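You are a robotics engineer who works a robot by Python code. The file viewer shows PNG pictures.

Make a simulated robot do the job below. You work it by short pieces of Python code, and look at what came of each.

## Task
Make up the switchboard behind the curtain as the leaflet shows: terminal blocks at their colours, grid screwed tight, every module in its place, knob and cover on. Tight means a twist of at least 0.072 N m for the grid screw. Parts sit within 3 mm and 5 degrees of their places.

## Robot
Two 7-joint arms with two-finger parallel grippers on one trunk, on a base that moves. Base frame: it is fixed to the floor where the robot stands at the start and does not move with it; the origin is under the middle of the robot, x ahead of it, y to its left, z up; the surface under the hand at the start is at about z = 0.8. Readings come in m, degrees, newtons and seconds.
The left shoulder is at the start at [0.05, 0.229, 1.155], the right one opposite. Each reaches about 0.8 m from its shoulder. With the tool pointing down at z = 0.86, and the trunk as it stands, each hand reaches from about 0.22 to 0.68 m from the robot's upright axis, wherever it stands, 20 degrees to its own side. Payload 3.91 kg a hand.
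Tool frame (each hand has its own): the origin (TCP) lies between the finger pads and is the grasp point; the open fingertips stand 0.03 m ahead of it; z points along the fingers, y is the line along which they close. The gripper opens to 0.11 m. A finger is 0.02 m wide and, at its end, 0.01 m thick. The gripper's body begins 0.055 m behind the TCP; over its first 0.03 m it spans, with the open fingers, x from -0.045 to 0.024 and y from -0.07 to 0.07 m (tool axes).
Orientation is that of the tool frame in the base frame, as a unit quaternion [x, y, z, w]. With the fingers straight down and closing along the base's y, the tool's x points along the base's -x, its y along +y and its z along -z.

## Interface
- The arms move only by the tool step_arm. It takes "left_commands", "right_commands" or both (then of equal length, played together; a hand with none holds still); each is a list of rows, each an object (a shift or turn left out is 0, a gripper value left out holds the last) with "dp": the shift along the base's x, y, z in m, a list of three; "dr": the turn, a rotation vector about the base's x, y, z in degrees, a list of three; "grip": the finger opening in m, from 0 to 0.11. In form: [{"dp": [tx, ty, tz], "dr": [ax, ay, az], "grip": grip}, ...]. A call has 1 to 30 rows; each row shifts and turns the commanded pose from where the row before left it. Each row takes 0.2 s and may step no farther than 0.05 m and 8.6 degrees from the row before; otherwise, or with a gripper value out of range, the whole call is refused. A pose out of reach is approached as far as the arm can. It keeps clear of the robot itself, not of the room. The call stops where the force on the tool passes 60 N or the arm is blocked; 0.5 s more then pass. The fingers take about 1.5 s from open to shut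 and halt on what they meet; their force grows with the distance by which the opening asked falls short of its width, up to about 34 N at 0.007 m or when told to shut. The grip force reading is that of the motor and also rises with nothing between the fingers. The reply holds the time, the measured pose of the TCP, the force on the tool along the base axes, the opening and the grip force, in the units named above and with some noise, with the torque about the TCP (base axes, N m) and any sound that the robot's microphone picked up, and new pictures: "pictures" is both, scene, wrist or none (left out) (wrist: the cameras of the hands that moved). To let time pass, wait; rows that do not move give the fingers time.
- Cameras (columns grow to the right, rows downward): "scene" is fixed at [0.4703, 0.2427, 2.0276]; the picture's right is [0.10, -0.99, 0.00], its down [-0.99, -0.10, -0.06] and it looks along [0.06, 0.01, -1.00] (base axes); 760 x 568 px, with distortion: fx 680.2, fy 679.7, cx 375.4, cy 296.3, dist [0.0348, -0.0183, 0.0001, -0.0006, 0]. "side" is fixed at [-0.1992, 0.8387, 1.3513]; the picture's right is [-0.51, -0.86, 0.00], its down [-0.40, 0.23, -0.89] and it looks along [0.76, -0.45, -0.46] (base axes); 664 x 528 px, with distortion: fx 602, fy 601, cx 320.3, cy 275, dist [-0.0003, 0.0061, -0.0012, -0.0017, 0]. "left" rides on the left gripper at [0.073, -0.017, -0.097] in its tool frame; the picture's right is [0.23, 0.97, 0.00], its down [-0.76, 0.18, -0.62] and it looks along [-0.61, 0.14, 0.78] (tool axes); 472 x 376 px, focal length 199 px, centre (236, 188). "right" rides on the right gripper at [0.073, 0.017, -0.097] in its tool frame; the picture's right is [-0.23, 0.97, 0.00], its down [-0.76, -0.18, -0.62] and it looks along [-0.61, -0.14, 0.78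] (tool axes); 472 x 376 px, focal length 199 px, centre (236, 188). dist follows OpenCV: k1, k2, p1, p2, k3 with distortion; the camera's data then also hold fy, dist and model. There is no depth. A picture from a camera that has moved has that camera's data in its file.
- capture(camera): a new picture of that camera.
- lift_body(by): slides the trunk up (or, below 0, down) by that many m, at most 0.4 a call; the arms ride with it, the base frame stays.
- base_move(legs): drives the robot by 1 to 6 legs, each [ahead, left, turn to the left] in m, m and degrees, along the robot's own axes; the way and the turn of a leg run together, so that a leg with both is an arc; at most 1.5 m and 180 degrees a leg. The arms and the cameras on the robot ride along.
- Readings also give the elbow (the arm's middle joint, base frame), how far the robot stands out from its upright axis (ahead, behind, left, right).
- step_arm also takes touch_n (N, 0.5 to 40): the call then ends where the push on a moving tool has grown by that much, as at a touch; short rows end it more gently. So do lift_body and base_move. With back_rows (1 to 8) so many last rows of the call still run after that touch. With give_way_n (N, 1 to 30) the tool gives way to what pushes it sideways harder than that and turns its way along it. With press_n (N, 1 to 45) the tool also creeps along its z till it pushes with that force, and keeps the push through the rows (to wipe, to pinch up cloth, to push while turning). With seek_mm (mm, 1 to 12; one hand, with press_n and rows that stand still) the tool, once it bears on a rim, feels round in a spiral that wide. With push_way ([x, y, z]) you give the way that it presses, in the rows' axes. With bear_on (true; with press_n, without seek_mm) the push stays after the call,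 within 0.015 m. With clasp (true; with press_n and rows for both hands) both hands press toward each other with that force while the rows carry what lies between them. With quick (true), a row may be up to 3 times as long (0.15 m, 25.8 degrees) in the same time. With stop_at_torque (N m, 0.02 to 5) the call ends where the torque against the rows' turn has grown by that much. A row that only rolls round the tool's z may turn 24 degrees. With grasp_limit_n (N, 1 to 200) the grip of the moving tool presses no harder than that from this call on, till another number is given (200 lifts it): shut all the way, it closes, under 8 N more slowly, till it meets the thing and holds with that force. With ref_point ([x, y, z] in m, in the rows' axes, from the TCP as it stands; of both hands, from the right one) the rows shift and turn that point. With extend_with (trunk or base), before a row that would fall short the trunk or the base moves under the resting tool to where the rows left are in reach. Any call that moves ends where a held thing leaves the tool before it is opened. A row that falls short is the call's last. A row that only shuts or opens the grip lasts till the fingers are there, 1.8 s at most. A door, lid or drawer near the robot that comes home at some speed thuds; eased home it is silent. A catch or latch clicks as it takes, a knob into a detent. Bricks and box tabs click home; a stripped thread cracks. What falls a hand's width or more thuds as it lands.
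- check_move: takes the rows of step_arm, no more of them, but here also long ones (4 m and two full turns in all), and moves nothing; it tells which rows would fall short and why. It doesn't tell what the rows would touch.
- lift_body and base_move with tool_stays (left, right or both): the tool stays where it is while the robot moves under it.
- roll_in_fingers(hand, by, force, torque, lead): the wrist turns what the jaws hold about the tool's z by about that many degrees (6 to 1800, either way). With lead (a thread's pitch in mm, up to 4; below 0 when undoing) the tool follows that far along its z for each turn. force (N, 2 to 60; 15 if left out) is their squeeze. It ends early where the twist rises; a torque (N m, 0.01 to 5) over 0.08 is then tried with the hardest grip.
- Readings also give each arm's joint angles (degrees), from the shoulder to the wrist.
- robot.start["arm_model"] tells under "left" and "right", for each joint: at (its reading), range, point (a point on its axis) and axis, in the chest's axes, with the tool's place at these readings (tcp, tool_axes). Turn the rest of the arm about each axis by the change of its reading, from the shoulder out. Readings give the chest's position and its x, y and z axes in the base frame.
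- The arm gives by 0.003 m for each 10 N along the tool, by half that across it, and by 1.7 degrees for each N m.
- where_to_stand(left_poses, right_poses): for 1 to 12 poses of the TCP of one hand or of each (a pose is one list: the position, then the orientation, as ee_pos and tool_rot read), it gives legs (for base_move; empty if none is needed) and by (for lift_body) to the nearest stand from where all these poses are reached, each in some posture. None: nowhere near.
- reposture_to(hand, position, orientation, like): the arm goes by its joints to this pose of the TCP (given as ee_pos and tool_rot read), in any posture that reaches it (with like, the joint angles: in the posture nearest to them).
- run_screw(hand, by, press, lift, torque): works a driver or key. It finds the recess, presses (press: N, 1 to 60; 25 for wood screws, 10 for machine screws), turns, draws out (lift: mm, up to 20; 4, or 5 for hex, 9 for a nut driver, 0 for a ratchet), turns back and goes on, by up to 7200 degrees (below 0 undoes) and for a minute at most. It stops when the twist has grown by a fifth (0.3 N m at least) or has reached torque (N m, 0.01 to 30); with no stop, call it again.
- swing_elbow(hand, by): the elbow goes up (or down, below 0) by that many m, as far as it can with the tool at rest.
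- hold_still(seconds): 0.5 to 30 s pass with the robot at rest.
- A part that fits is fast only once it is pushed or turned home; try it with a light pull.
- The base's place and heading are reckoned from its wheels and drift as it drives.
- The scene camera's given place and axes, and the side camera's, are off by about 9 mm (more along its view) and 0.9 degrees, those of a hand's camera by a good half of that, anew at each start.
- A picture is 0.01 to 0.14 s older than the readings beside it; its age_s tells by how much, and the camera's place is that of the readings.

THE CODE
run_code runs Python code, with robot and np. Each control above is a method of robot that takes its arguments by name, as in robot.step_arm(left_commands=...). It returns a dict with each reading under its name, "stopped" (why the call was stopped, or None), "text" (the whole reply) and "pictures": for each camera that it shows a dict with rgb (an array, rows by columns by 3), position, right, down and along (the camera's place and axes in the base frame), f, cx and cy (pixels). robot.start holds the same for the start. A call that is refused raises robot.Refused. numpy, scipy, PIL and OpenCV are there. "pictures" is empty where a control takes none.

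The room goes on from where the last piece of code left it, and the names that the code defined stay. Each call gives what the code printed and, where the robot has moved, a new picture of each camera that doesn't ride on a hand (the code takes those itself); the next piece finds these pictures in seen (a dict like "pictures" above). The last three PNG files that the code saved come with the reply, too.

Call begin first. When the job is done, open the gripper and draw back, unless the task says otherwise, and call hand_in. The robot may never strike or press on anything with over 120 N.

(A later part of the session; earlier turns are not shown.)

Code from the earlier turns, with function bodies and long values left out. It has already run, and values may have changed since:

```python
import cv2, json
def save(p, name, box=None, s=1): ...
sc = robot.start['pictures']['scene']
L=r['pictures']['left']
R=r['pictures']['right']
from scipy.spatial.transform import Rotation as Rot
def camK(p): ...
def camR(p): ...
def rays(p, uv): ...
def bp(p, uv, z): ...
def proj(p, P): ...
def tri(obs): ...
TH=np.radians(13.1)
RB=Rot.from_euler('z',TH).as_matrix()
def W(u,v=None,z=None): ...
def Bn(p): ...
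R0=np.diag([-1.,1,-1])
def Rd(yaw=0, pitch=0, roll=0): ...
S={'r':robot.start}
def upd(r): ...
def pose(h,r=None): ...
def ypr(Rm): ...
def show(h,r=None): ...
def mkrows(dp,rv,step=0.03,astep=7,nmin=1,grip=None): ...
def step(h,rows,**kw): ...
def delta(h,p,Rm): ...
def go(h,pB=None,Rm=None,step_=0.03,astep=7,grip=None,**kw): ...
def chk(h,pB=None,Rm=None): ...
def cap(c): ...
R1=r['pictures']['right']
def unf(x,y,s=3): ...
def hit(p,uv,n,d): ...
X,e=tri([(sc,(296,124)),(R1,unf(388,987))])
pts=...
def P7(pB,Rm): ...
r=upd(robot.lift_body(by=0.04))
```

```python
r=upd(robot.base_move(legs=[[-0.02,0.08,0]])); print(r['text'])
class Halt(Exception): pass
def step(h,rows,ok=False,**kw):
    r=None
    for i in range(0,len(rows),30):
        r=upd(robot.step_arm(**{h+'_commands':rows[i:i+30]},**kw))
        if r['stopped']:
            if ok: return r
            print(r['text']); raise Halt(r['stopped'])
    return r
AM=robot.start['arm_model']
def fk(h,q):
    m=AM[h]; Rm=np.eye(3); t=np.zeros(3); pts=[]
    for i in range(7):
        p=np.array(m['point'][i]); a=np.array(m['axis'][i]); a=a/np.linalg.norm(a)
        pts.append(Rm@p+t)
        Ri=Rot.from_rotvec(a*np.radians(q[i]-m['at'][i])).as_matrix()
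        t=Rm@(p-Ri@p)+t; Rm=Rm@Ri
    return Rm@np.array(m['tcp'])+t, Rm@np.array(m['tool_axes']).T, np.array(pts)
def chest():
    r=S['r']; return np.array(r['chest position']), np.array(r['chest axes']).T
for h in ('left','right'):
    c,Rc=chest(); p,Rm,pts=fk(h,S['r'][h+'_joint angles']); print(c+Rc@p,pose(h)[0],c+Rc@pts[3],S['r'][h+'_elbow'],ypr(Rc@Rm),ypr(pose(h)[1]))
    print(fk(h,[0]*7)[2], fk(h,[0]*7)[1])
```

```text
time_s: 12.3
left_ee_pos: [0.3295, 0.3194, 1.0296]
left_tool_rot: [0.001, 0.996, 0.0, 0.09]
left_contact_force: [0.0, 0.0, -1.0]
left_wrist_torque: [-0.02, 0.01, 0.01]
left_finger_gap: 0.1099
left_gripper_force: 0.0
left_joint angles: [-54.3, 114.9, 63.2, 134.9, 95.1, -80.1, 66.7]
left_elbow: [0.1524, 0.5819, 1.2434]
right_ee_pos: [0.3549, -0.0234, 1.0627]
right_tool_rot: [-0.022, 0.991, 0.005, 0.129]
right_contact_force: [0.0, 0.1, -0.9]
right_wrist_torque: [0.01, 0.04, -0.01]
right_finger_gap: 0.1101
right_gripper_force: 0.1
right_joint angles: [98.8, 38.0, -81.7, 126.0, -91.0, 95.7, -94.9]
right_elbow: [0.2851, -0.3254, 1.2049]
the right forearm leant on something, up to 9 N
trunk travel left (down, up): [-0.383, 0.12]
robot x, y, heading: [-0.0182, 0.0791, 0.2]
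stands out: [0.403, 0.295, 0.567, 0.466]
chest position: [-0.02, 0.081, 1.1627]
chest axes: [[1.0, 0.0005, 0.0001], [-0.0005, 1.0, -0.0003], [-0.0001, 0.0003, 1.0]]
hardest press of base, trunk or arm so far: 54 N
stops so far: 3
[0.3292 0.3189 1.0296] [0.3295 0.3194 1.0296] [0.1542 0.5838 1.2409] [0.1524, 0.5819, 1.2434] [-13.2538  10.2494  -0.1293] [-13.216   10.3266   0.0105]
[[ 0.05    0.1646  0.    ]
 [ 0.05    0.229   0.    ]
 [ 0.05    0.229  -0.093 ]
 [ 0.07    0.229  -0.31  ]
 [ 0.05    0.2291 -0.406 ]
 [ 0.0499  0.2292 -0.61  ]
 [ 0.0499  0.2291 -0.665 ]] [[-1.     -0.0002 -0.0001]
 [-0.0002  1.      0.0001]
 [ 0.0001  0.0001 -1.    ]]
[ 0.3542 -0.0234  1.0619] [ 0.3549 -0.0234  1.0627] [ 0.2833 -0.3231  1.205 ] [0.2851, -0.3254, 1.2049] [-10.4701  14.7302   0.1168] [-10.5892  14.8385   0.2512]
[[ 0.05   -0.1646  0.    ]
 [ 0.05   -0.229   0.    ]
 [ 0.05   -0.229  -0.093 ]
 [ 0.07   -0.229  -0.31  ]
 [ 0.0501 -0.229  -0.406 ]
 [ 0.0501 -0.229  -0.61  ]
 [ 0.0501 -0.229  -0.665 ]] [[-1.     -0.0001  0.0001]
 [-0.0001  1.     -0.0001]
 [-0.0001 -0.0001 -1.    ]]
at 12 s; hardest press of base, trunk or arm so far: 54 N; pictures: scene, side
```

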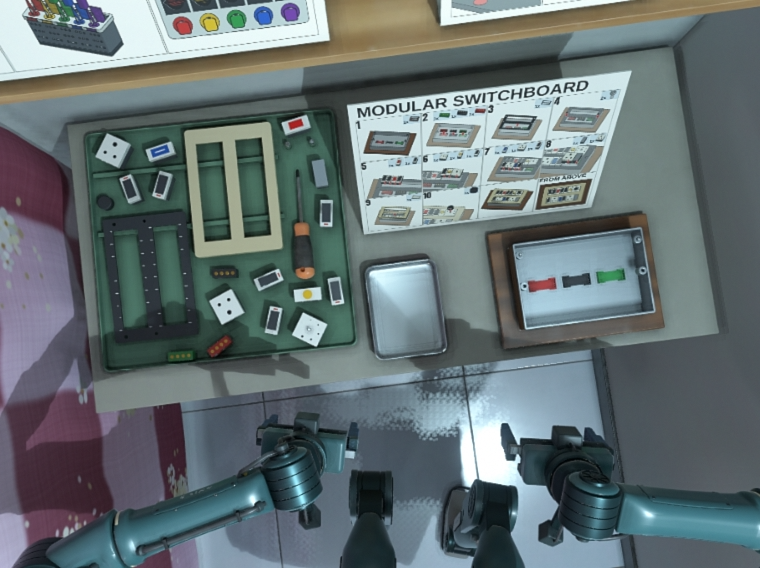

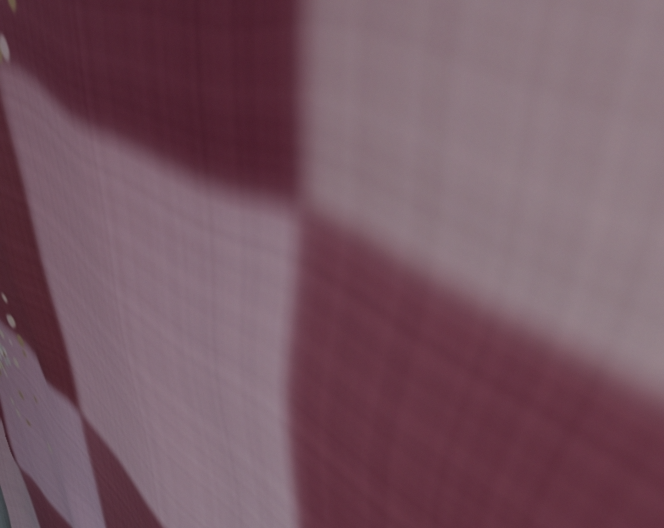

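```python
s0=cap('scene')
r=upd(robot.lift_body(by=0.05)); print(r['stopped'],r['chest position'],r['trunk travel left (down, up)'],r['stands out'])
s1=cap('scene'); L1=cap('left'); R2=cap('right')
save(np.hstack([s0['rgb'][400:,280:560],s1['rgb'][400:,280:560]]),'a.png',None,3)
save(np.vstack([L['rgb'][:240],L1['rgb'][:240]]),'b.png',None,3)
print(Bn(L['position']),Bn(L1['position']))
for a,b in [((85,545),(343,83)),((8,235),(410,275))]:
    X,e=tri([(sc,a),(L,b)]); print(Bn(X),e)
```

```text
None [-0.0203, 0.0807, 1.2122] [-0.433, 0.07] [0.404, 0.295, 0.567, 0.466]
[0.3104 0.3204 1.2428] [0.3012 0.2396 1.1619]
[0.3226 0.4301 1.1812] [array([ 64.4, -19.4]), array([284.5,   2.8])]
[0.721  0.666  1.0259] [array([-12.9,   8.8]), array([-12.7,   0.1])]
at 14 s; hardest press of base, trunk or arm so far: 54 N; pictures: scene, side, a.png, b.png
```

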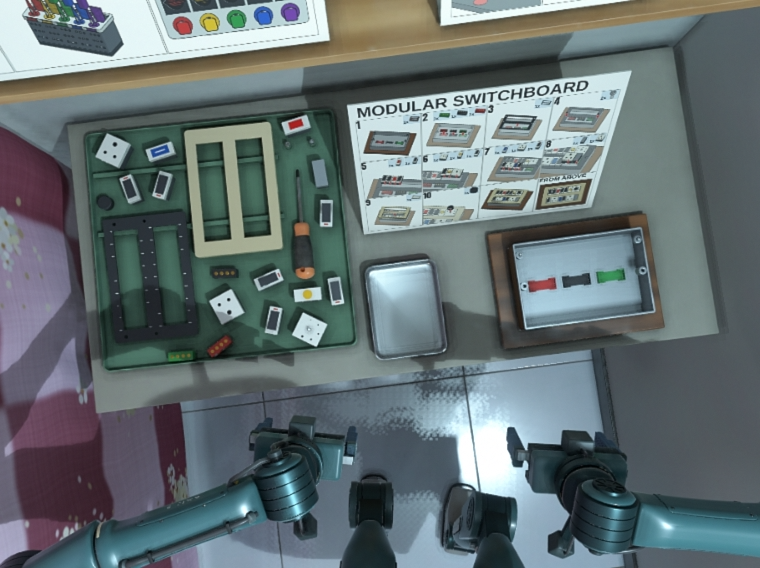

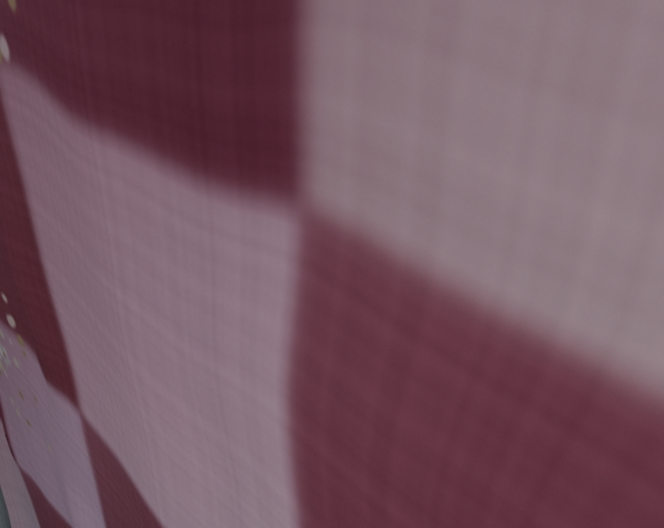

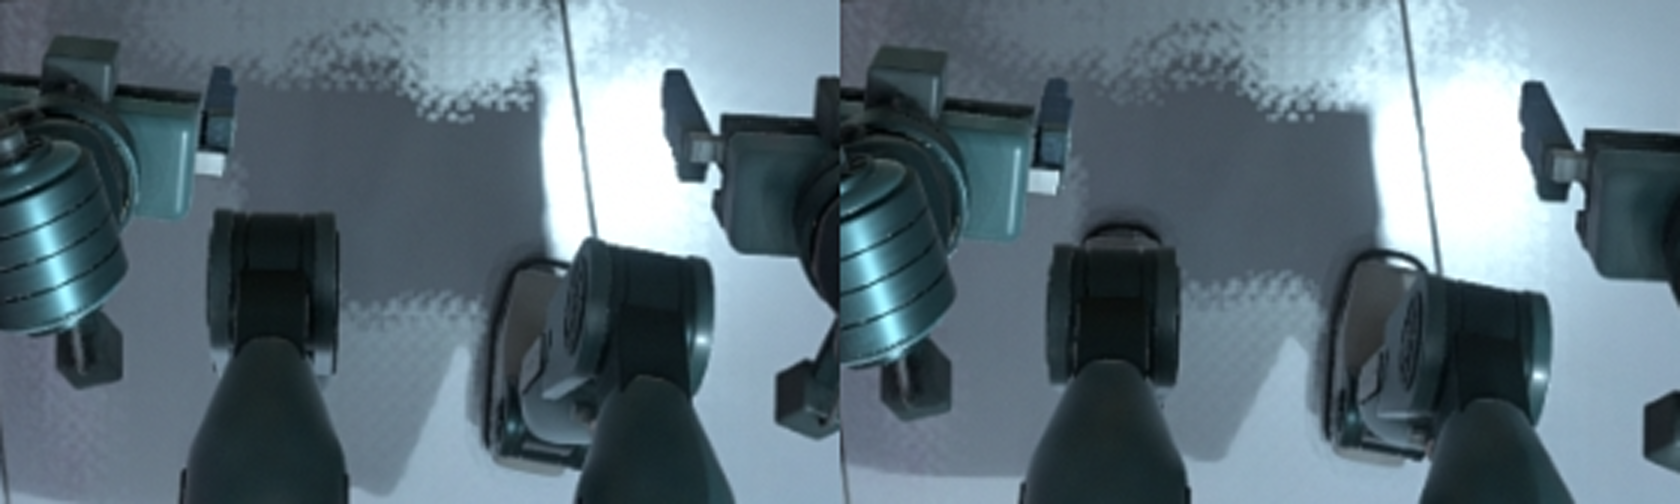

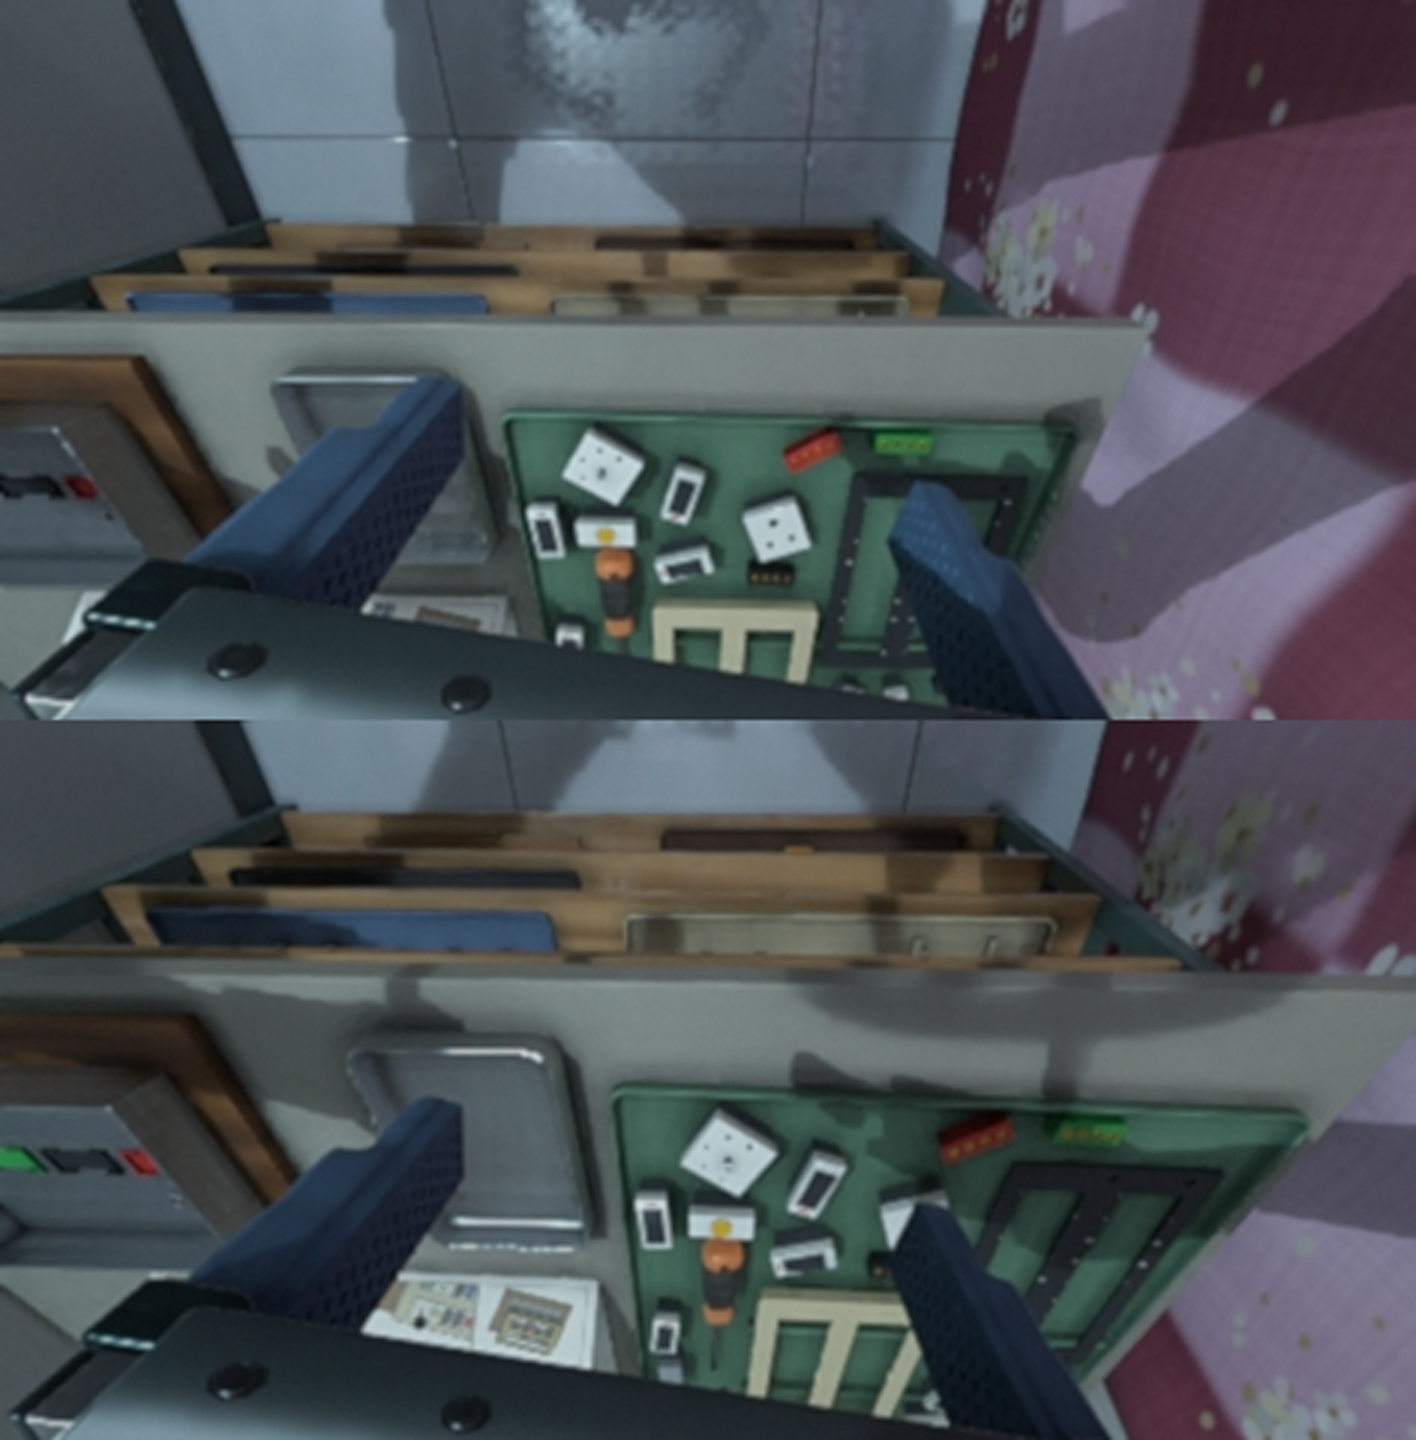

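```python
def d3(x,y,s=3,oy=0,ox=0): return ((x-ox+0.5)/s-0.5,(y-oy+0.5)/s-0.5)
for a,b in [((270,225),(283,813)),((180,252),(192,850)),((90,278),(103,887)),((878,225),(995,815)),((908,254),(1047,856)),((943,282),(1101,897)),((1035,230),(1240,820)),((1143,320),(1395,962)),((1172,683),(1307,1326))]:
    X,e=tri([(L,d3(*a)),(L1,d3(*b,oy=720))]); print(Bn(X),e)
for z in (0.4,0.5): print(bp(s1,(280+(1115-840)/3,400+245/3),z)-np.array(S['r']['chest position']))
print(bp(s1,(280+(1120-840)/3,400+228/3),0.02)-np.array(S['r']['chest position']))
for ab in [((182,405),0),((190,500),0),((197,560),0)]: print(Bn(bp(sc,ab[0],0.05)))
```

```text
[ 0.5059 -0.4667  0.0318] [array([-0.4,  0.4]), array([ 0.3, -0.5])]
[ 0.5002 -0.4532  0.2773] [array([-0.2,  0.1]), array([ 0.1, -0.1])]
[ 0.4932 -0.4327  0.4573] [array([ 0.2, -0. ]), array([-0.3,  0.1])]
[ 0.5096  0.6283 -0.0017] [array([-0.2,  0.6]), array([ 0.4, -0.8])]
[0.5    0.6094 0.2799] [array([-0.1,  0.2]), array([ 0.1, -0.2])]
[0.5004 0.6133 0.4356] [array([0. , 0.1]), array([ 0., -0.])]
[0.4368 0.7022 0.4501] [array([ 0.4, -1. ]), array([-0.8,  1.5])]
[0.4728 0.7125 0.6822] [array([ 0.2, -0.3]), array([-0.4,  0.5])]
[0.8608 0.8924 0.7401] [array([ 0.2, -7.5]), array([-1.6,  8. ])]
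[ 0.1546  0.1361 -0.8122]
[ 0.1752  0.1377 -0.7122]
[ 0.0927  0.1269 -1.1922]
[0.3929 0.705  0.05  ]
[0.1237 0.7104 0.05  ]
[-0.044   0.7081  0.05  ]
at 14 s; hardest press of base, trunk or arm so far: 54 N; pictures: none, as the robot has not moved
```

```python
r=upd(robot.base_move(legs=[[0.17,0.065,3]])); print(r['text'])
print(Bn(r['chest position'])); show('left'); show('right')
```

```text
time_s: 15.3
left_ee_pos: [0.4857, 0.4072, 1.0797]
left_tool_rot: [-0.025, 0.996, 0.002, 0.088]
left_contact_force: [0.5, 0.9, -0.4]
left_wrist_torque: [-0.03, 0.0, 0.02]
left_finger_gap: 0.1099
left_gripper_force: 0.1
left_joint angles: [-53.9, 115.0, 62.8, 134.9, 95.3, -80.0, 66.7]
left_elbow: [0.2966, 0.6624, 1.2919]
right_ee_pos: [0.527, 0.0661, 1.1135]
right_tool_rot: [-0.048, 0.991, 0.007, 0.128]
right_contact_force: [0.3, 0.8, 0.2]
right_wrist_torque: [0.0, 0.01, -0.01]
right_finger_gap: 0.1101
right_gripper_force: 0.1
right_joint angles: [98.9, 38.0, -81.6, 126.0, -90.8, 95.7, -95.0]
right_elbow: [0.4739, -0.2383, 1.2539]
trunk travel left (down, up): [-0.433, 0.07]
robot x, y, heading: [0.1447, 0.1491, 3.0]
stands out: [0.404, 0.295, 0.567, 0.466]
chest position: [0.1483, 0.152, 1.2133]
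chest axes: [[0.9986, 0.0525, -0.0004], [-0.0525, 0.9986, -0.0002], [0.0004, 0.0002, 1.0]]
hardest press of base, trunk or arm so far: 54 N
stops so far: 3
[0.1789 0.1144 1.2133]
left B [0.5654 0.2865 1.0797] ypr [-10.2  10.1  -0. ] gap 0.1099 gf 0.1 F [ 0.7  0.8 -0.4] T [-0.03  0.01  0.02] elb [0.439 0.578 1.292] q [-53.9, 115.0, 62.8, 134.9, 95.3, -80.0, 66.7] stop None
right B [ 0.5283 -0.0551  1.1135] ypr [-7.6 14.7  0.1] gap 0.1101 gf 0.1 F [0.5 0.7 0.2] T [ 0.    0.01 -0.01] elb [ 0.408 -0.34   1.254] q [98.9, 38.0, -81.6, 126.0, -90.8, 95.7, -95.0] stop None
at 15 s; hardest press of base, trunk or arm so far: 54 N; pictures: scene, side
```

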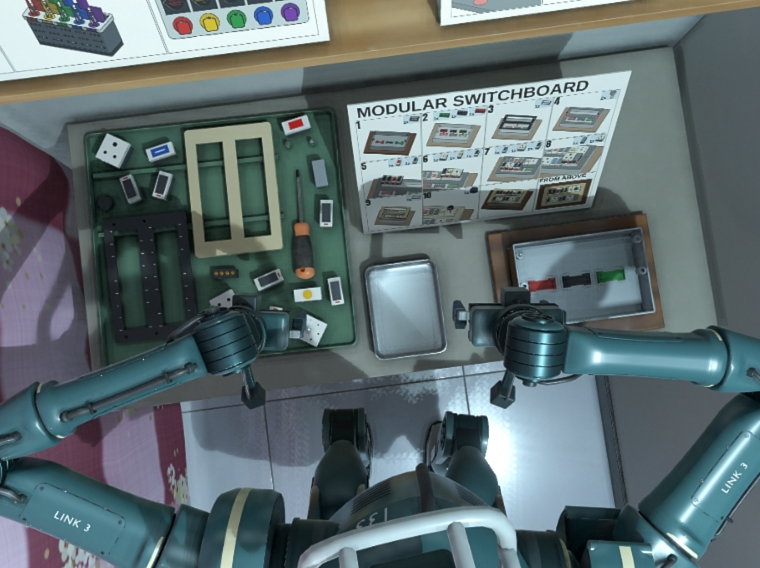

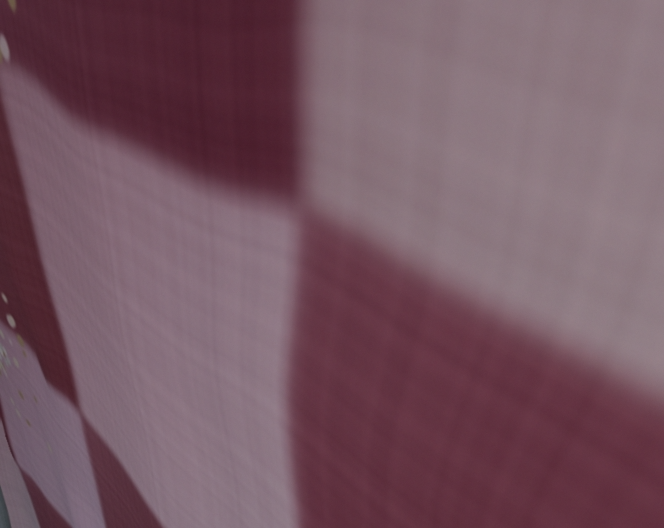

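```python
r=upd(robot.base_move(legs=[[0.071,0.008,0]],touch_n=10)); print(r['text'])
print(Bn(r['chest position'])); show('left'); show('right')
```

```text
time_s: 17.9
left_ee_pos: [0.5065, 0.4098, 1.0793]
left_tool_rot: [-0.024, 0.996, 0.001, 0.09]
left_contact_force: [-0.9, -0.4, -0.1]
left_wrist_torque: [0.02, 0.05, 0.01]
left_finger_gap: 0.1099
left_gripper_force: 0.1
left_joint angles: [-53.9, 115.0, 62.8, 134.9, 95.3, -80.0, 66.7]
left_elbow: [0.3193, 0.6644, 1.292]
right_ee_pos: [0.5493, 0.0692, 1.1126]
right_tool_rot: [-0.048, 0.991, 0.007, 0.128]
right_contact_force: [-0.1, -1.1, -0.4]
right_wrist_torque: [0.04, 0.02, 0.0]
right_finger_gap: 0.1101
right_gripper_force: 0.1
right_joint angles: [98.9, 38.0, -81.6, 125.9, -90.8, 95.7, -95.0]
right_elbow: [0.4926, -0.2346, 1.2534]
trunk travel left (down, up): [-0.433, 0.07]
robot x, y, heading: [0.1701, 0.1554, 2.9]
stands out: [0.403, 0.295, 0.567, 0.466]
chest position: [0.1696, 0.1548, 1.2125]
chest axes: [[0.9986, 0.0525, 0.0], [-0.0525, 0.9986, 0.0], [0.0, 0.0, 1.0]]
hardest press of base, trunk or arm so far: 54 N
stops so far: 4
stopped in leg 1: the robot was blocked (the scanner: something stands in the base's way); the commanded pose is now the measured one
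[0.2003 0.1123 1.2125]
left B [0.5862 0.2843 1.0793] ypr [-10.3  10.3  -0.1] gap 0.1099 gf 0.1 F [-1.  -0.2 -0.1] T [0.03 0.04 0.01] elb [0.462 0.575 1.292] q [-53.9, 115.0, 62.8, 134.9, 95.3, -80.0, 66.7] stop stopped in leg 1: the robot was blocked (the scanner: something stands in the base's way); the commanded pose is now the measured one
right B [ 0.5507 -0.0571  1.1126] ypr [-7.6 14.7  0.1] gap 0.1101 gf 0.1 F [-0.3 -1.  -0.4] T [0.04 0.01 0.  ] elb [ 0.427 -0.34   1.253] q [98.9, 38.0, -81.6, 125.9, -90.8, 95.7, -95.0] stop stopped in leg 1: the robot was blocked (the scanner: something stands in the base's way); the commanded pose is now the measured one
at 18 s; hardest press of base, trunk or arm so far: 54 N; pictures: scene, side
```

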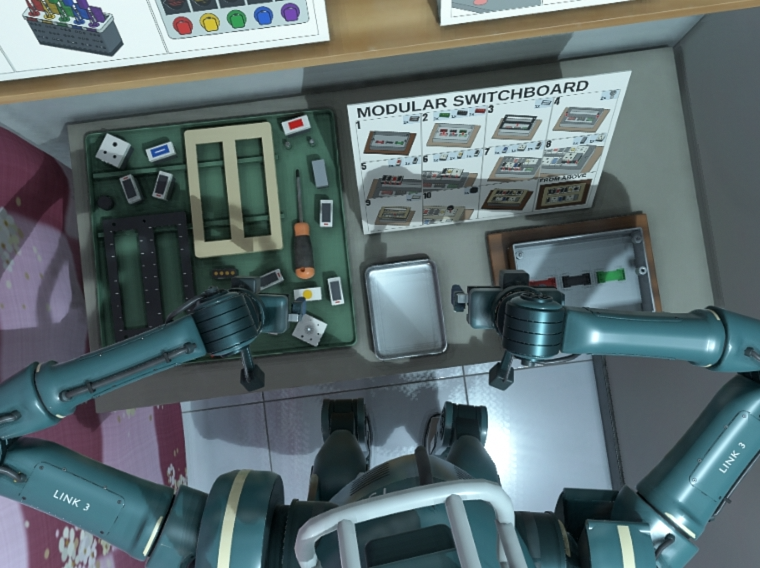

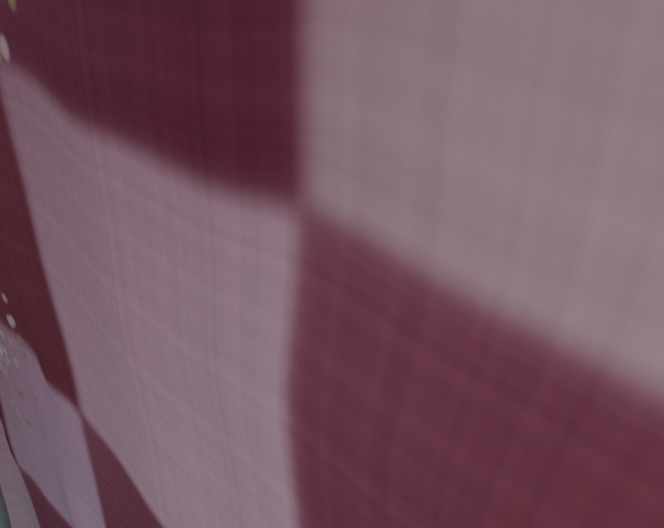

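```python
NOM={'left':(np.array([0.073,-0.017,-0.097]),None),'right':(np.array([0.073,0.017,-0.097]),None)}
# nominal camera in the tool frame, from readings
for h,p in (('left',L),('right',R)):
    t,Rm=pose(h,robot.start); print(h,Rm.T@(p['position']-t),camR(p)@Rm)
def still(h,n=2,**kw):
    return step(h,[{'dp':[0,0,0]} for i in range(n)],**kw)
def snap(h,n=1):
    ps=[cap(h) for i in range(n)]
    p=dict(ps[0]); p['rgb']=np.mean([q['rgb'] for q in ps],0).round().astype(np.uint8)
    for k in ('position','right','down','along'): p[k]=np.mean([q[k] for q in ps],0)
    p['h']=h; p['tcp'],p['Rt']=pose(h); p['gap']=S['r'][h+'_finger_gap']; p['q']=S['r'][h+'_joint angles']
    return p
def camgo(h,cB,Rm,**kw):
    t=W(cB)-Rm@NOM[h][0]
    return go(h,Bn(t),Rm,**kw)
VR=[]
for cB,Rm in [([0.53,-0.08,1.06],Rd(8,40)),([0.53,-0.2,1.02],Rd(8,45)),([0.53,-0.1,0.98],Rd(8,50))]:
    camgo('right',cB,Rm); still('right'); show('right'); VR.append(snap('right',2))
print([np.array(cap('right')['position']) for i in range(4)])
save(np.vstack([p['rgb'][:250][::-1,::-1] for p in VR]),'a.png',None,2)
```

```text
left [ 0.0745 -0.018  -0.0966] [[ 0.2271  0.974   0.0012]
 [-0.7607  0.1781 -0.6242]
 [-0.6082  0.1409  0.7812]]
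right [ 0.0724  0.0167 -0.0978] [[-0.2288  0.9734  0.0005]
 [-0.7628 -0.179  -0.6215]
 [-0.6049 -0.1425  0.7834]]
right B [ 0.6494 -0.0799  1.0337] ypr [ 8.3 40.1 -0.1] gap 0.1101 gf 0.1 F [ 0.8  1.1 -0.9] T [ 0.02 -0.   -0.02] elb [ 0.399 -0.37   1.191] q [85.1, 46.1, -91.6, 124.2, -132.3, 69.4, -112.3] stop None
right B [ 0.6544 -0.1997  1.0001] ypr [ 7.8 44.6  0. ] gap 0.1101 gf 0.0 F [ 0.5  0.1 -0.4] T [0.02 0.01 0.  ] elb [ 0.303 -0.416  1.186] q [79.6, 66.1, -93.3, 121.3, -135.5, 49.2, -126.1] stop None
right B [ 0.6477 -0.1008  0.9774] ypr [ 8.  50.3 -0.2] gap 0.1101 gf 0.0 F [-0.6 -0.2 -0.3] T [-0.01  0.    0.02] elb [ 0.365 -0.384  1.15 ] q [72.5, 51.3, -94.5, 125.2, -158.1, 60.4, -105.2] stop None
[array([0.5369, 0.0224, 0.9818]), array([0.5369, 0.0224, 0.9818]), array([0.5369, 0.0224, 0.9818]), array([0.5369, 0.0224, 0.9818])]
at 24 s; hardest press of base, trunk or arm so far: 54 N; pictures: scene, side, a.png
```

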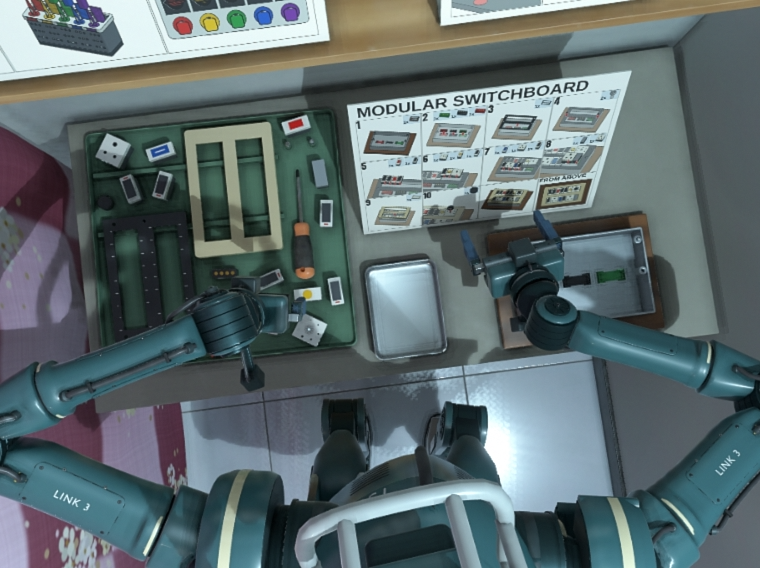

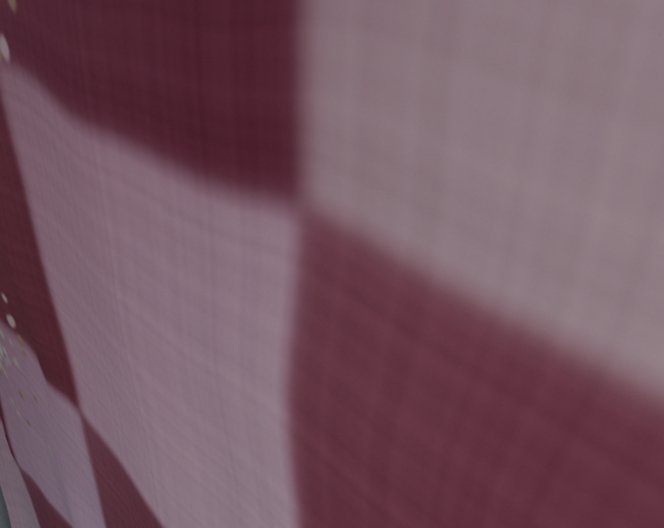

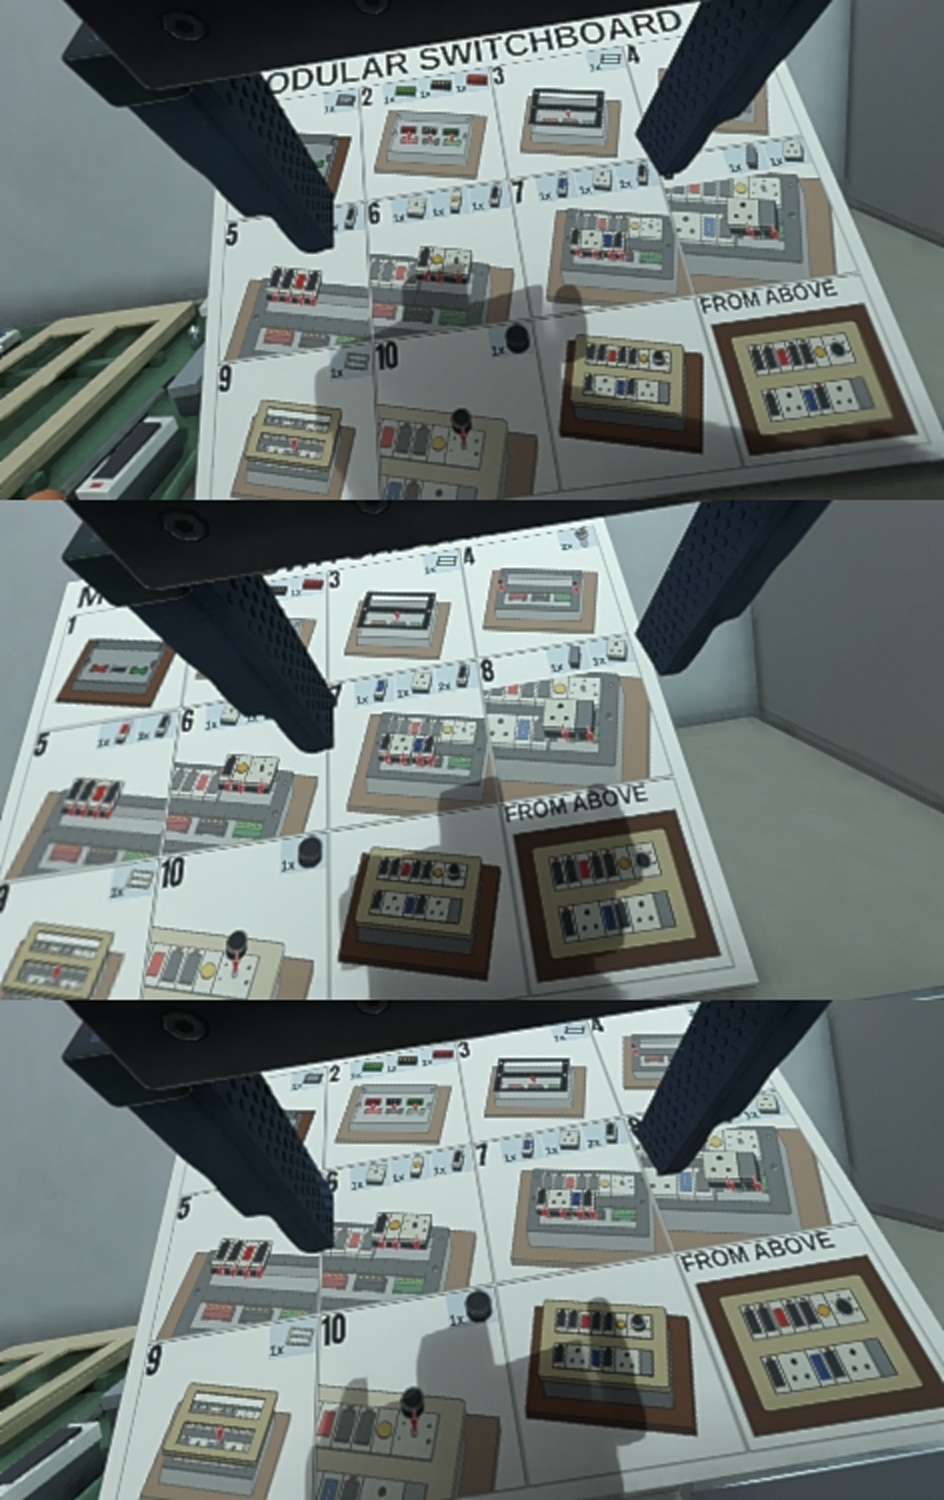

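```python
sift=cv2.SIFT_create(contrastThreshold=0.02)
def feats(p,s=2,ymax=None):
    g=cv2.cvtColor(p['rgb'],cv2.COLOR_RGB2GRAY); g=cv2.resize(g,None,fx=s,fy=s,interpolation=cv2.INTER_CUBIC)
    m=np.full(g.shape,255,np.uint8)
    if ymax: m[ymax*s:]=0
    k,d=sift.detectAndCompute(g,m)
    return np.array([((a.pt[0]+0.5)/s-0.5,(a.pt[1]+0.5)/s-0.5) for a in k]),d
def match(f1,f2,th=0.75):
    m=cv2.BFMatcher().knnMatch(f1[1],f2[1],k=2)
    g=[a for a,b in m if a.distance<th*b.distance]
    return np.array([a.queryIdx for a in g]),np.array([a.trainIdx for a in g])
F=[feats(p,2,220) for p in VR]
PP=[]
for i,j in ((0,1),(0,2),(1,2)):
    a,b=match(F[i],F[j]); A=F[i][0][a];Bb=F[j][0][b]
    k=np.linalg.norm(A-Bb,axis=1)>3; A=A[k];Bb=Bb[k]
    H,inl=cv2.findHomography(A,Bb,cv2.RANSAC,1.0); inl=inl.ravel()>0
    P=np.array([Bn(tri([(VR[i],x),(VR[j],y)])[0]) for x,y in zip(A[inl],Bb[inl])])
    c=P.mean(0); n=np.linalg.svd(P-c)[2][2]; n*=np.sign(n[2]); print(inl.sum(),c,n,((P-c)@n).std(), c@n); PP.append(P)
P=np.vstack(PP); cL=P.mean(0); nL=np.linalg.svd(P-cL)[2][2]; nL*=np.sign(nL[2]); print(cL,nL,cL@nL)
def rect(p,o,e1,e2,ext,res,interp=cv2.INTER_CUBIC):
    # o,e1,e2 in bench frame; columns along e1, rows along e2
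    a=np.arange(ext[0],ext[1],res); b=np.arange(ext[2],ext[3],res)
    A,Bq=np.meshgrid(a,b); X=np.array(o)+A[...,None]*np.array(e1)+Bq[...,None]*np.array(e2)
    uv=proj(p,W(X.reshape(-1,3))).reshape(A.shape+(2,)).astype(np.float32)
    return cv2.remap(p['rgb'],uv[...,0],uv[...,1],interp)
e1=np.cross([0,0,1.],nL); e1/=np.linalg.norm(e1); e1*=-np.sign(e1[1]); e2=np.cross(e1,nL); e2*=-np.sign(e2[2])
LF=(cL,e1,e2); print(LF)
save(rect(VR[0],*LF,(-0.25,0.22,-0.2,0.15),0.0003),'a.png')
```

```text
395 [ 0.7561 -0.145   0.8992] [-0.8619  0.0316  0.5061] 0.0006111694973442071 -0.20116528825218344
577 [ 0.7602 -0.1244  0.8909] [-0.861   0.0008  0.5087] 0.0015359272791016269 -0.20141986281778923
437 [ 0.7587 -0.1058  0.8925] [-0.8675  0.0195  0.497 ] 0.0007621599450077328 -0.21663621623135376
[ 0.7586 -0.1244  0.8937] [-0.8649  0.0164  0.5017] -0.20979970486950242
(array([ 0.7586, -0.1244,  0.8937]), array([-0.0189, -0.9998,  0.    ]), array([-0.5016,  0.0095, -0.8651]))
at 24 s; hardest press of base, trunk or arm so far: 54 N; pictures: a.png
```

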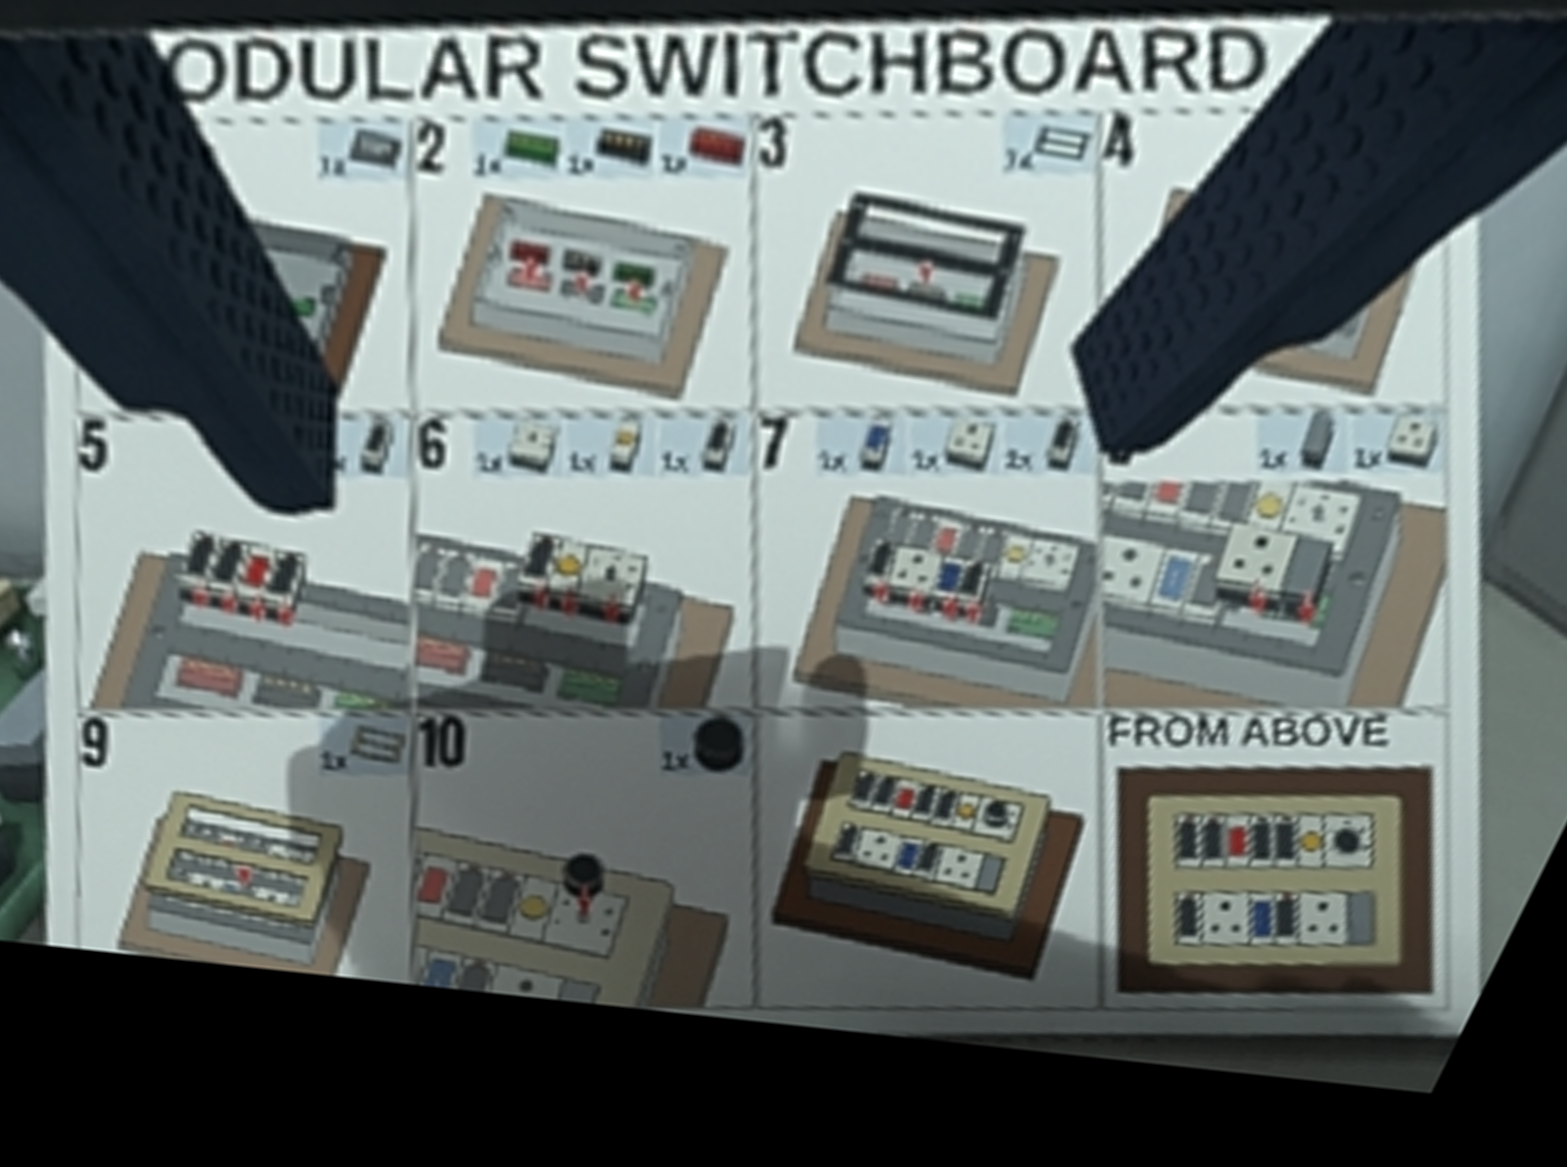

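```python
def toolpts(gap=0.11):
    g=gap/2+0.012
    return np.array([[x,y,0.03] for x in (-0.011,0.011) for y in (-g,g)]+[[x,y,-0.055] for x in (-0.045,0.024) for y in (-0.075,0.075)]+[[0.095,y,z] for y in (-0.04,0.04) for z in (-0.085,-0.12)])
def leafpose(a,b,pitch,yaw=4,off=12,clear=0.025,roll=0,h='right'):
    X=cL+a*e1+b*e2; Rm=Rd(yaw,pitch,roll); RmB=RB.T@Rm
    sy=-1 if h=='right' else 1
    d=RmB@np.array([-np.sin(np.radians(off)),sy*0.1,np.cos(np.radians(off))]); d/=np.linalg.norm(d)
    for dist in np.arange(0.1,0.5,0.002):
        c=X-d*dist; t=c-RmB@NOM[h][0]; P=t+toolpts()@RmB.T
        if ((P-cL)@nL).min()>clear and P[:,2].min()>0.895: break
    return t,Rm,dist,P[:,2].min()
VL={}
for name,(a,b),pit in [('8',(0.1325,-0.029),50),('above',(0.1325,0.064),38),('fin',(0.06,0.064),38),('10',(-0.076,0.07),38),('6',(-0.076,-0.029),50),('5',(-0.165,-0.029),50)]:
    t,Rm,dist,zm=leafpose(a,b,pit); print(name,t,dist,zm)
    go('right',t,Rm,step_=0.02); still('right'); show('right'); p=snap('right',4); VR.append(p); VL[name]=(p,a,b)
def pan(name,w=0.055,h=0.045,res=0.00016):
    p,a,b=VL[name]; return rect(p,*LF,(a-w,a+w-1e-6,b-h,b+h-1e-6),res)
save(np.vstack([np.hstack([pan('5'),pan('6')]),np.hstack([pan('8'),pan('10')])]),'a.png')
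save(pan('above',res=0.0001),'b.png')
```

```text
8 [ 0.7408 -0.2591  0.9927] 0.17200000000000007 0.9649906955344703
right B [ 0.7438 -0.258   0.9924] ypr [ 3.8 50.2  0.5] gap 0.1101 gf 0.1 F [-0.2  0.5  0.7] T [-0.01  0.01  0.01] elb [ 0.338 -0.404  1.181] q [80.4, 58.8, -95.4, 98.7, -132.5, 35.7, -132.0] stop None
above [ 0.6994 -0.2565  0.9258] 0.18600000000000008 0.8953896718178398
right B [ 0.6978 -0.2574  0.9256] ypr [ 3.9 38.  -0.3] gap 0.1101 gf 0.0 F [0.6 0.5 0. ] T [-0.01  0.01  0.  ] elb [ 0.333 -0.401  1.175] q [78.8, 58.9, -100.8, 100.2, -127.8, 40.5, -133.9] stop None
fin [ 0.7008 -0.184   0.9258] 0.18600000000000008 0.8953896718178398
right B [ 0.7019 -0.184   0.9233] ypr [ 4.3 37.9 -0. ] gap 0.1101 gf 0.1 F [ 0.9  0.5 -0.6] T [-0.01  0.    0.01] elb [ 0.371 -0.381  1.164] q [76.4, 51.0, -98.5, 104.1, -136.4, 48.4, -122.1] stop None
10 [ 0.6942 -0.0476  0.9257] 0.1940000000000001 0.8953160831803664
right B [ 0.6954 -0.0481  0.9264] ypr [ 4.3 37.9 -0. ] gap 0.1101 gf 0.1 F [0.1 0.3 1.2] T [ 0.01 -0.06 -0.04] elb [ 0.44  -0.317  1.14 ] q [75.0, 32.7, -97.6, 106.1, -143.9, 63.9, -106.1] stop None
6 [ 0.7447 -0.0507  0.9927] 0.17200000000000007 0.9649906955344703
right B [ 0.7438 -0.0498  0.9924] ypr [ 3.7 50.3  0.3] gap 0.1101 gf 0.1 F [-0.6  0.1  0.2] T [ 0.04 -0.02 -0.01] elb [ 0.447 -0.32   1.156] q [78.4, 32.5, -94.1, 104.4, -150.7, 61.5, -104.7] stop None
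5 [0.7464 0.0383 0.9927] 0.17200000000000007 0.9649906955344703
right B [0.7451 0.038  0.9939] ypr [ 3.7 49.9  0.4] gap 0.1101 gf 0.1 F [-0.6 -0.5  0.4] T [-0.01  0.01  0.  ] elb [ 0.484 -0.248  1.152] q [78.0, 17.9, -93.7, 98.4, -151.4, 69.1, -100.4] stop None
at 36 s; hardest press of base, trunk or arm so far: 54 N; pictures: scene, side, a.png, b.png
```

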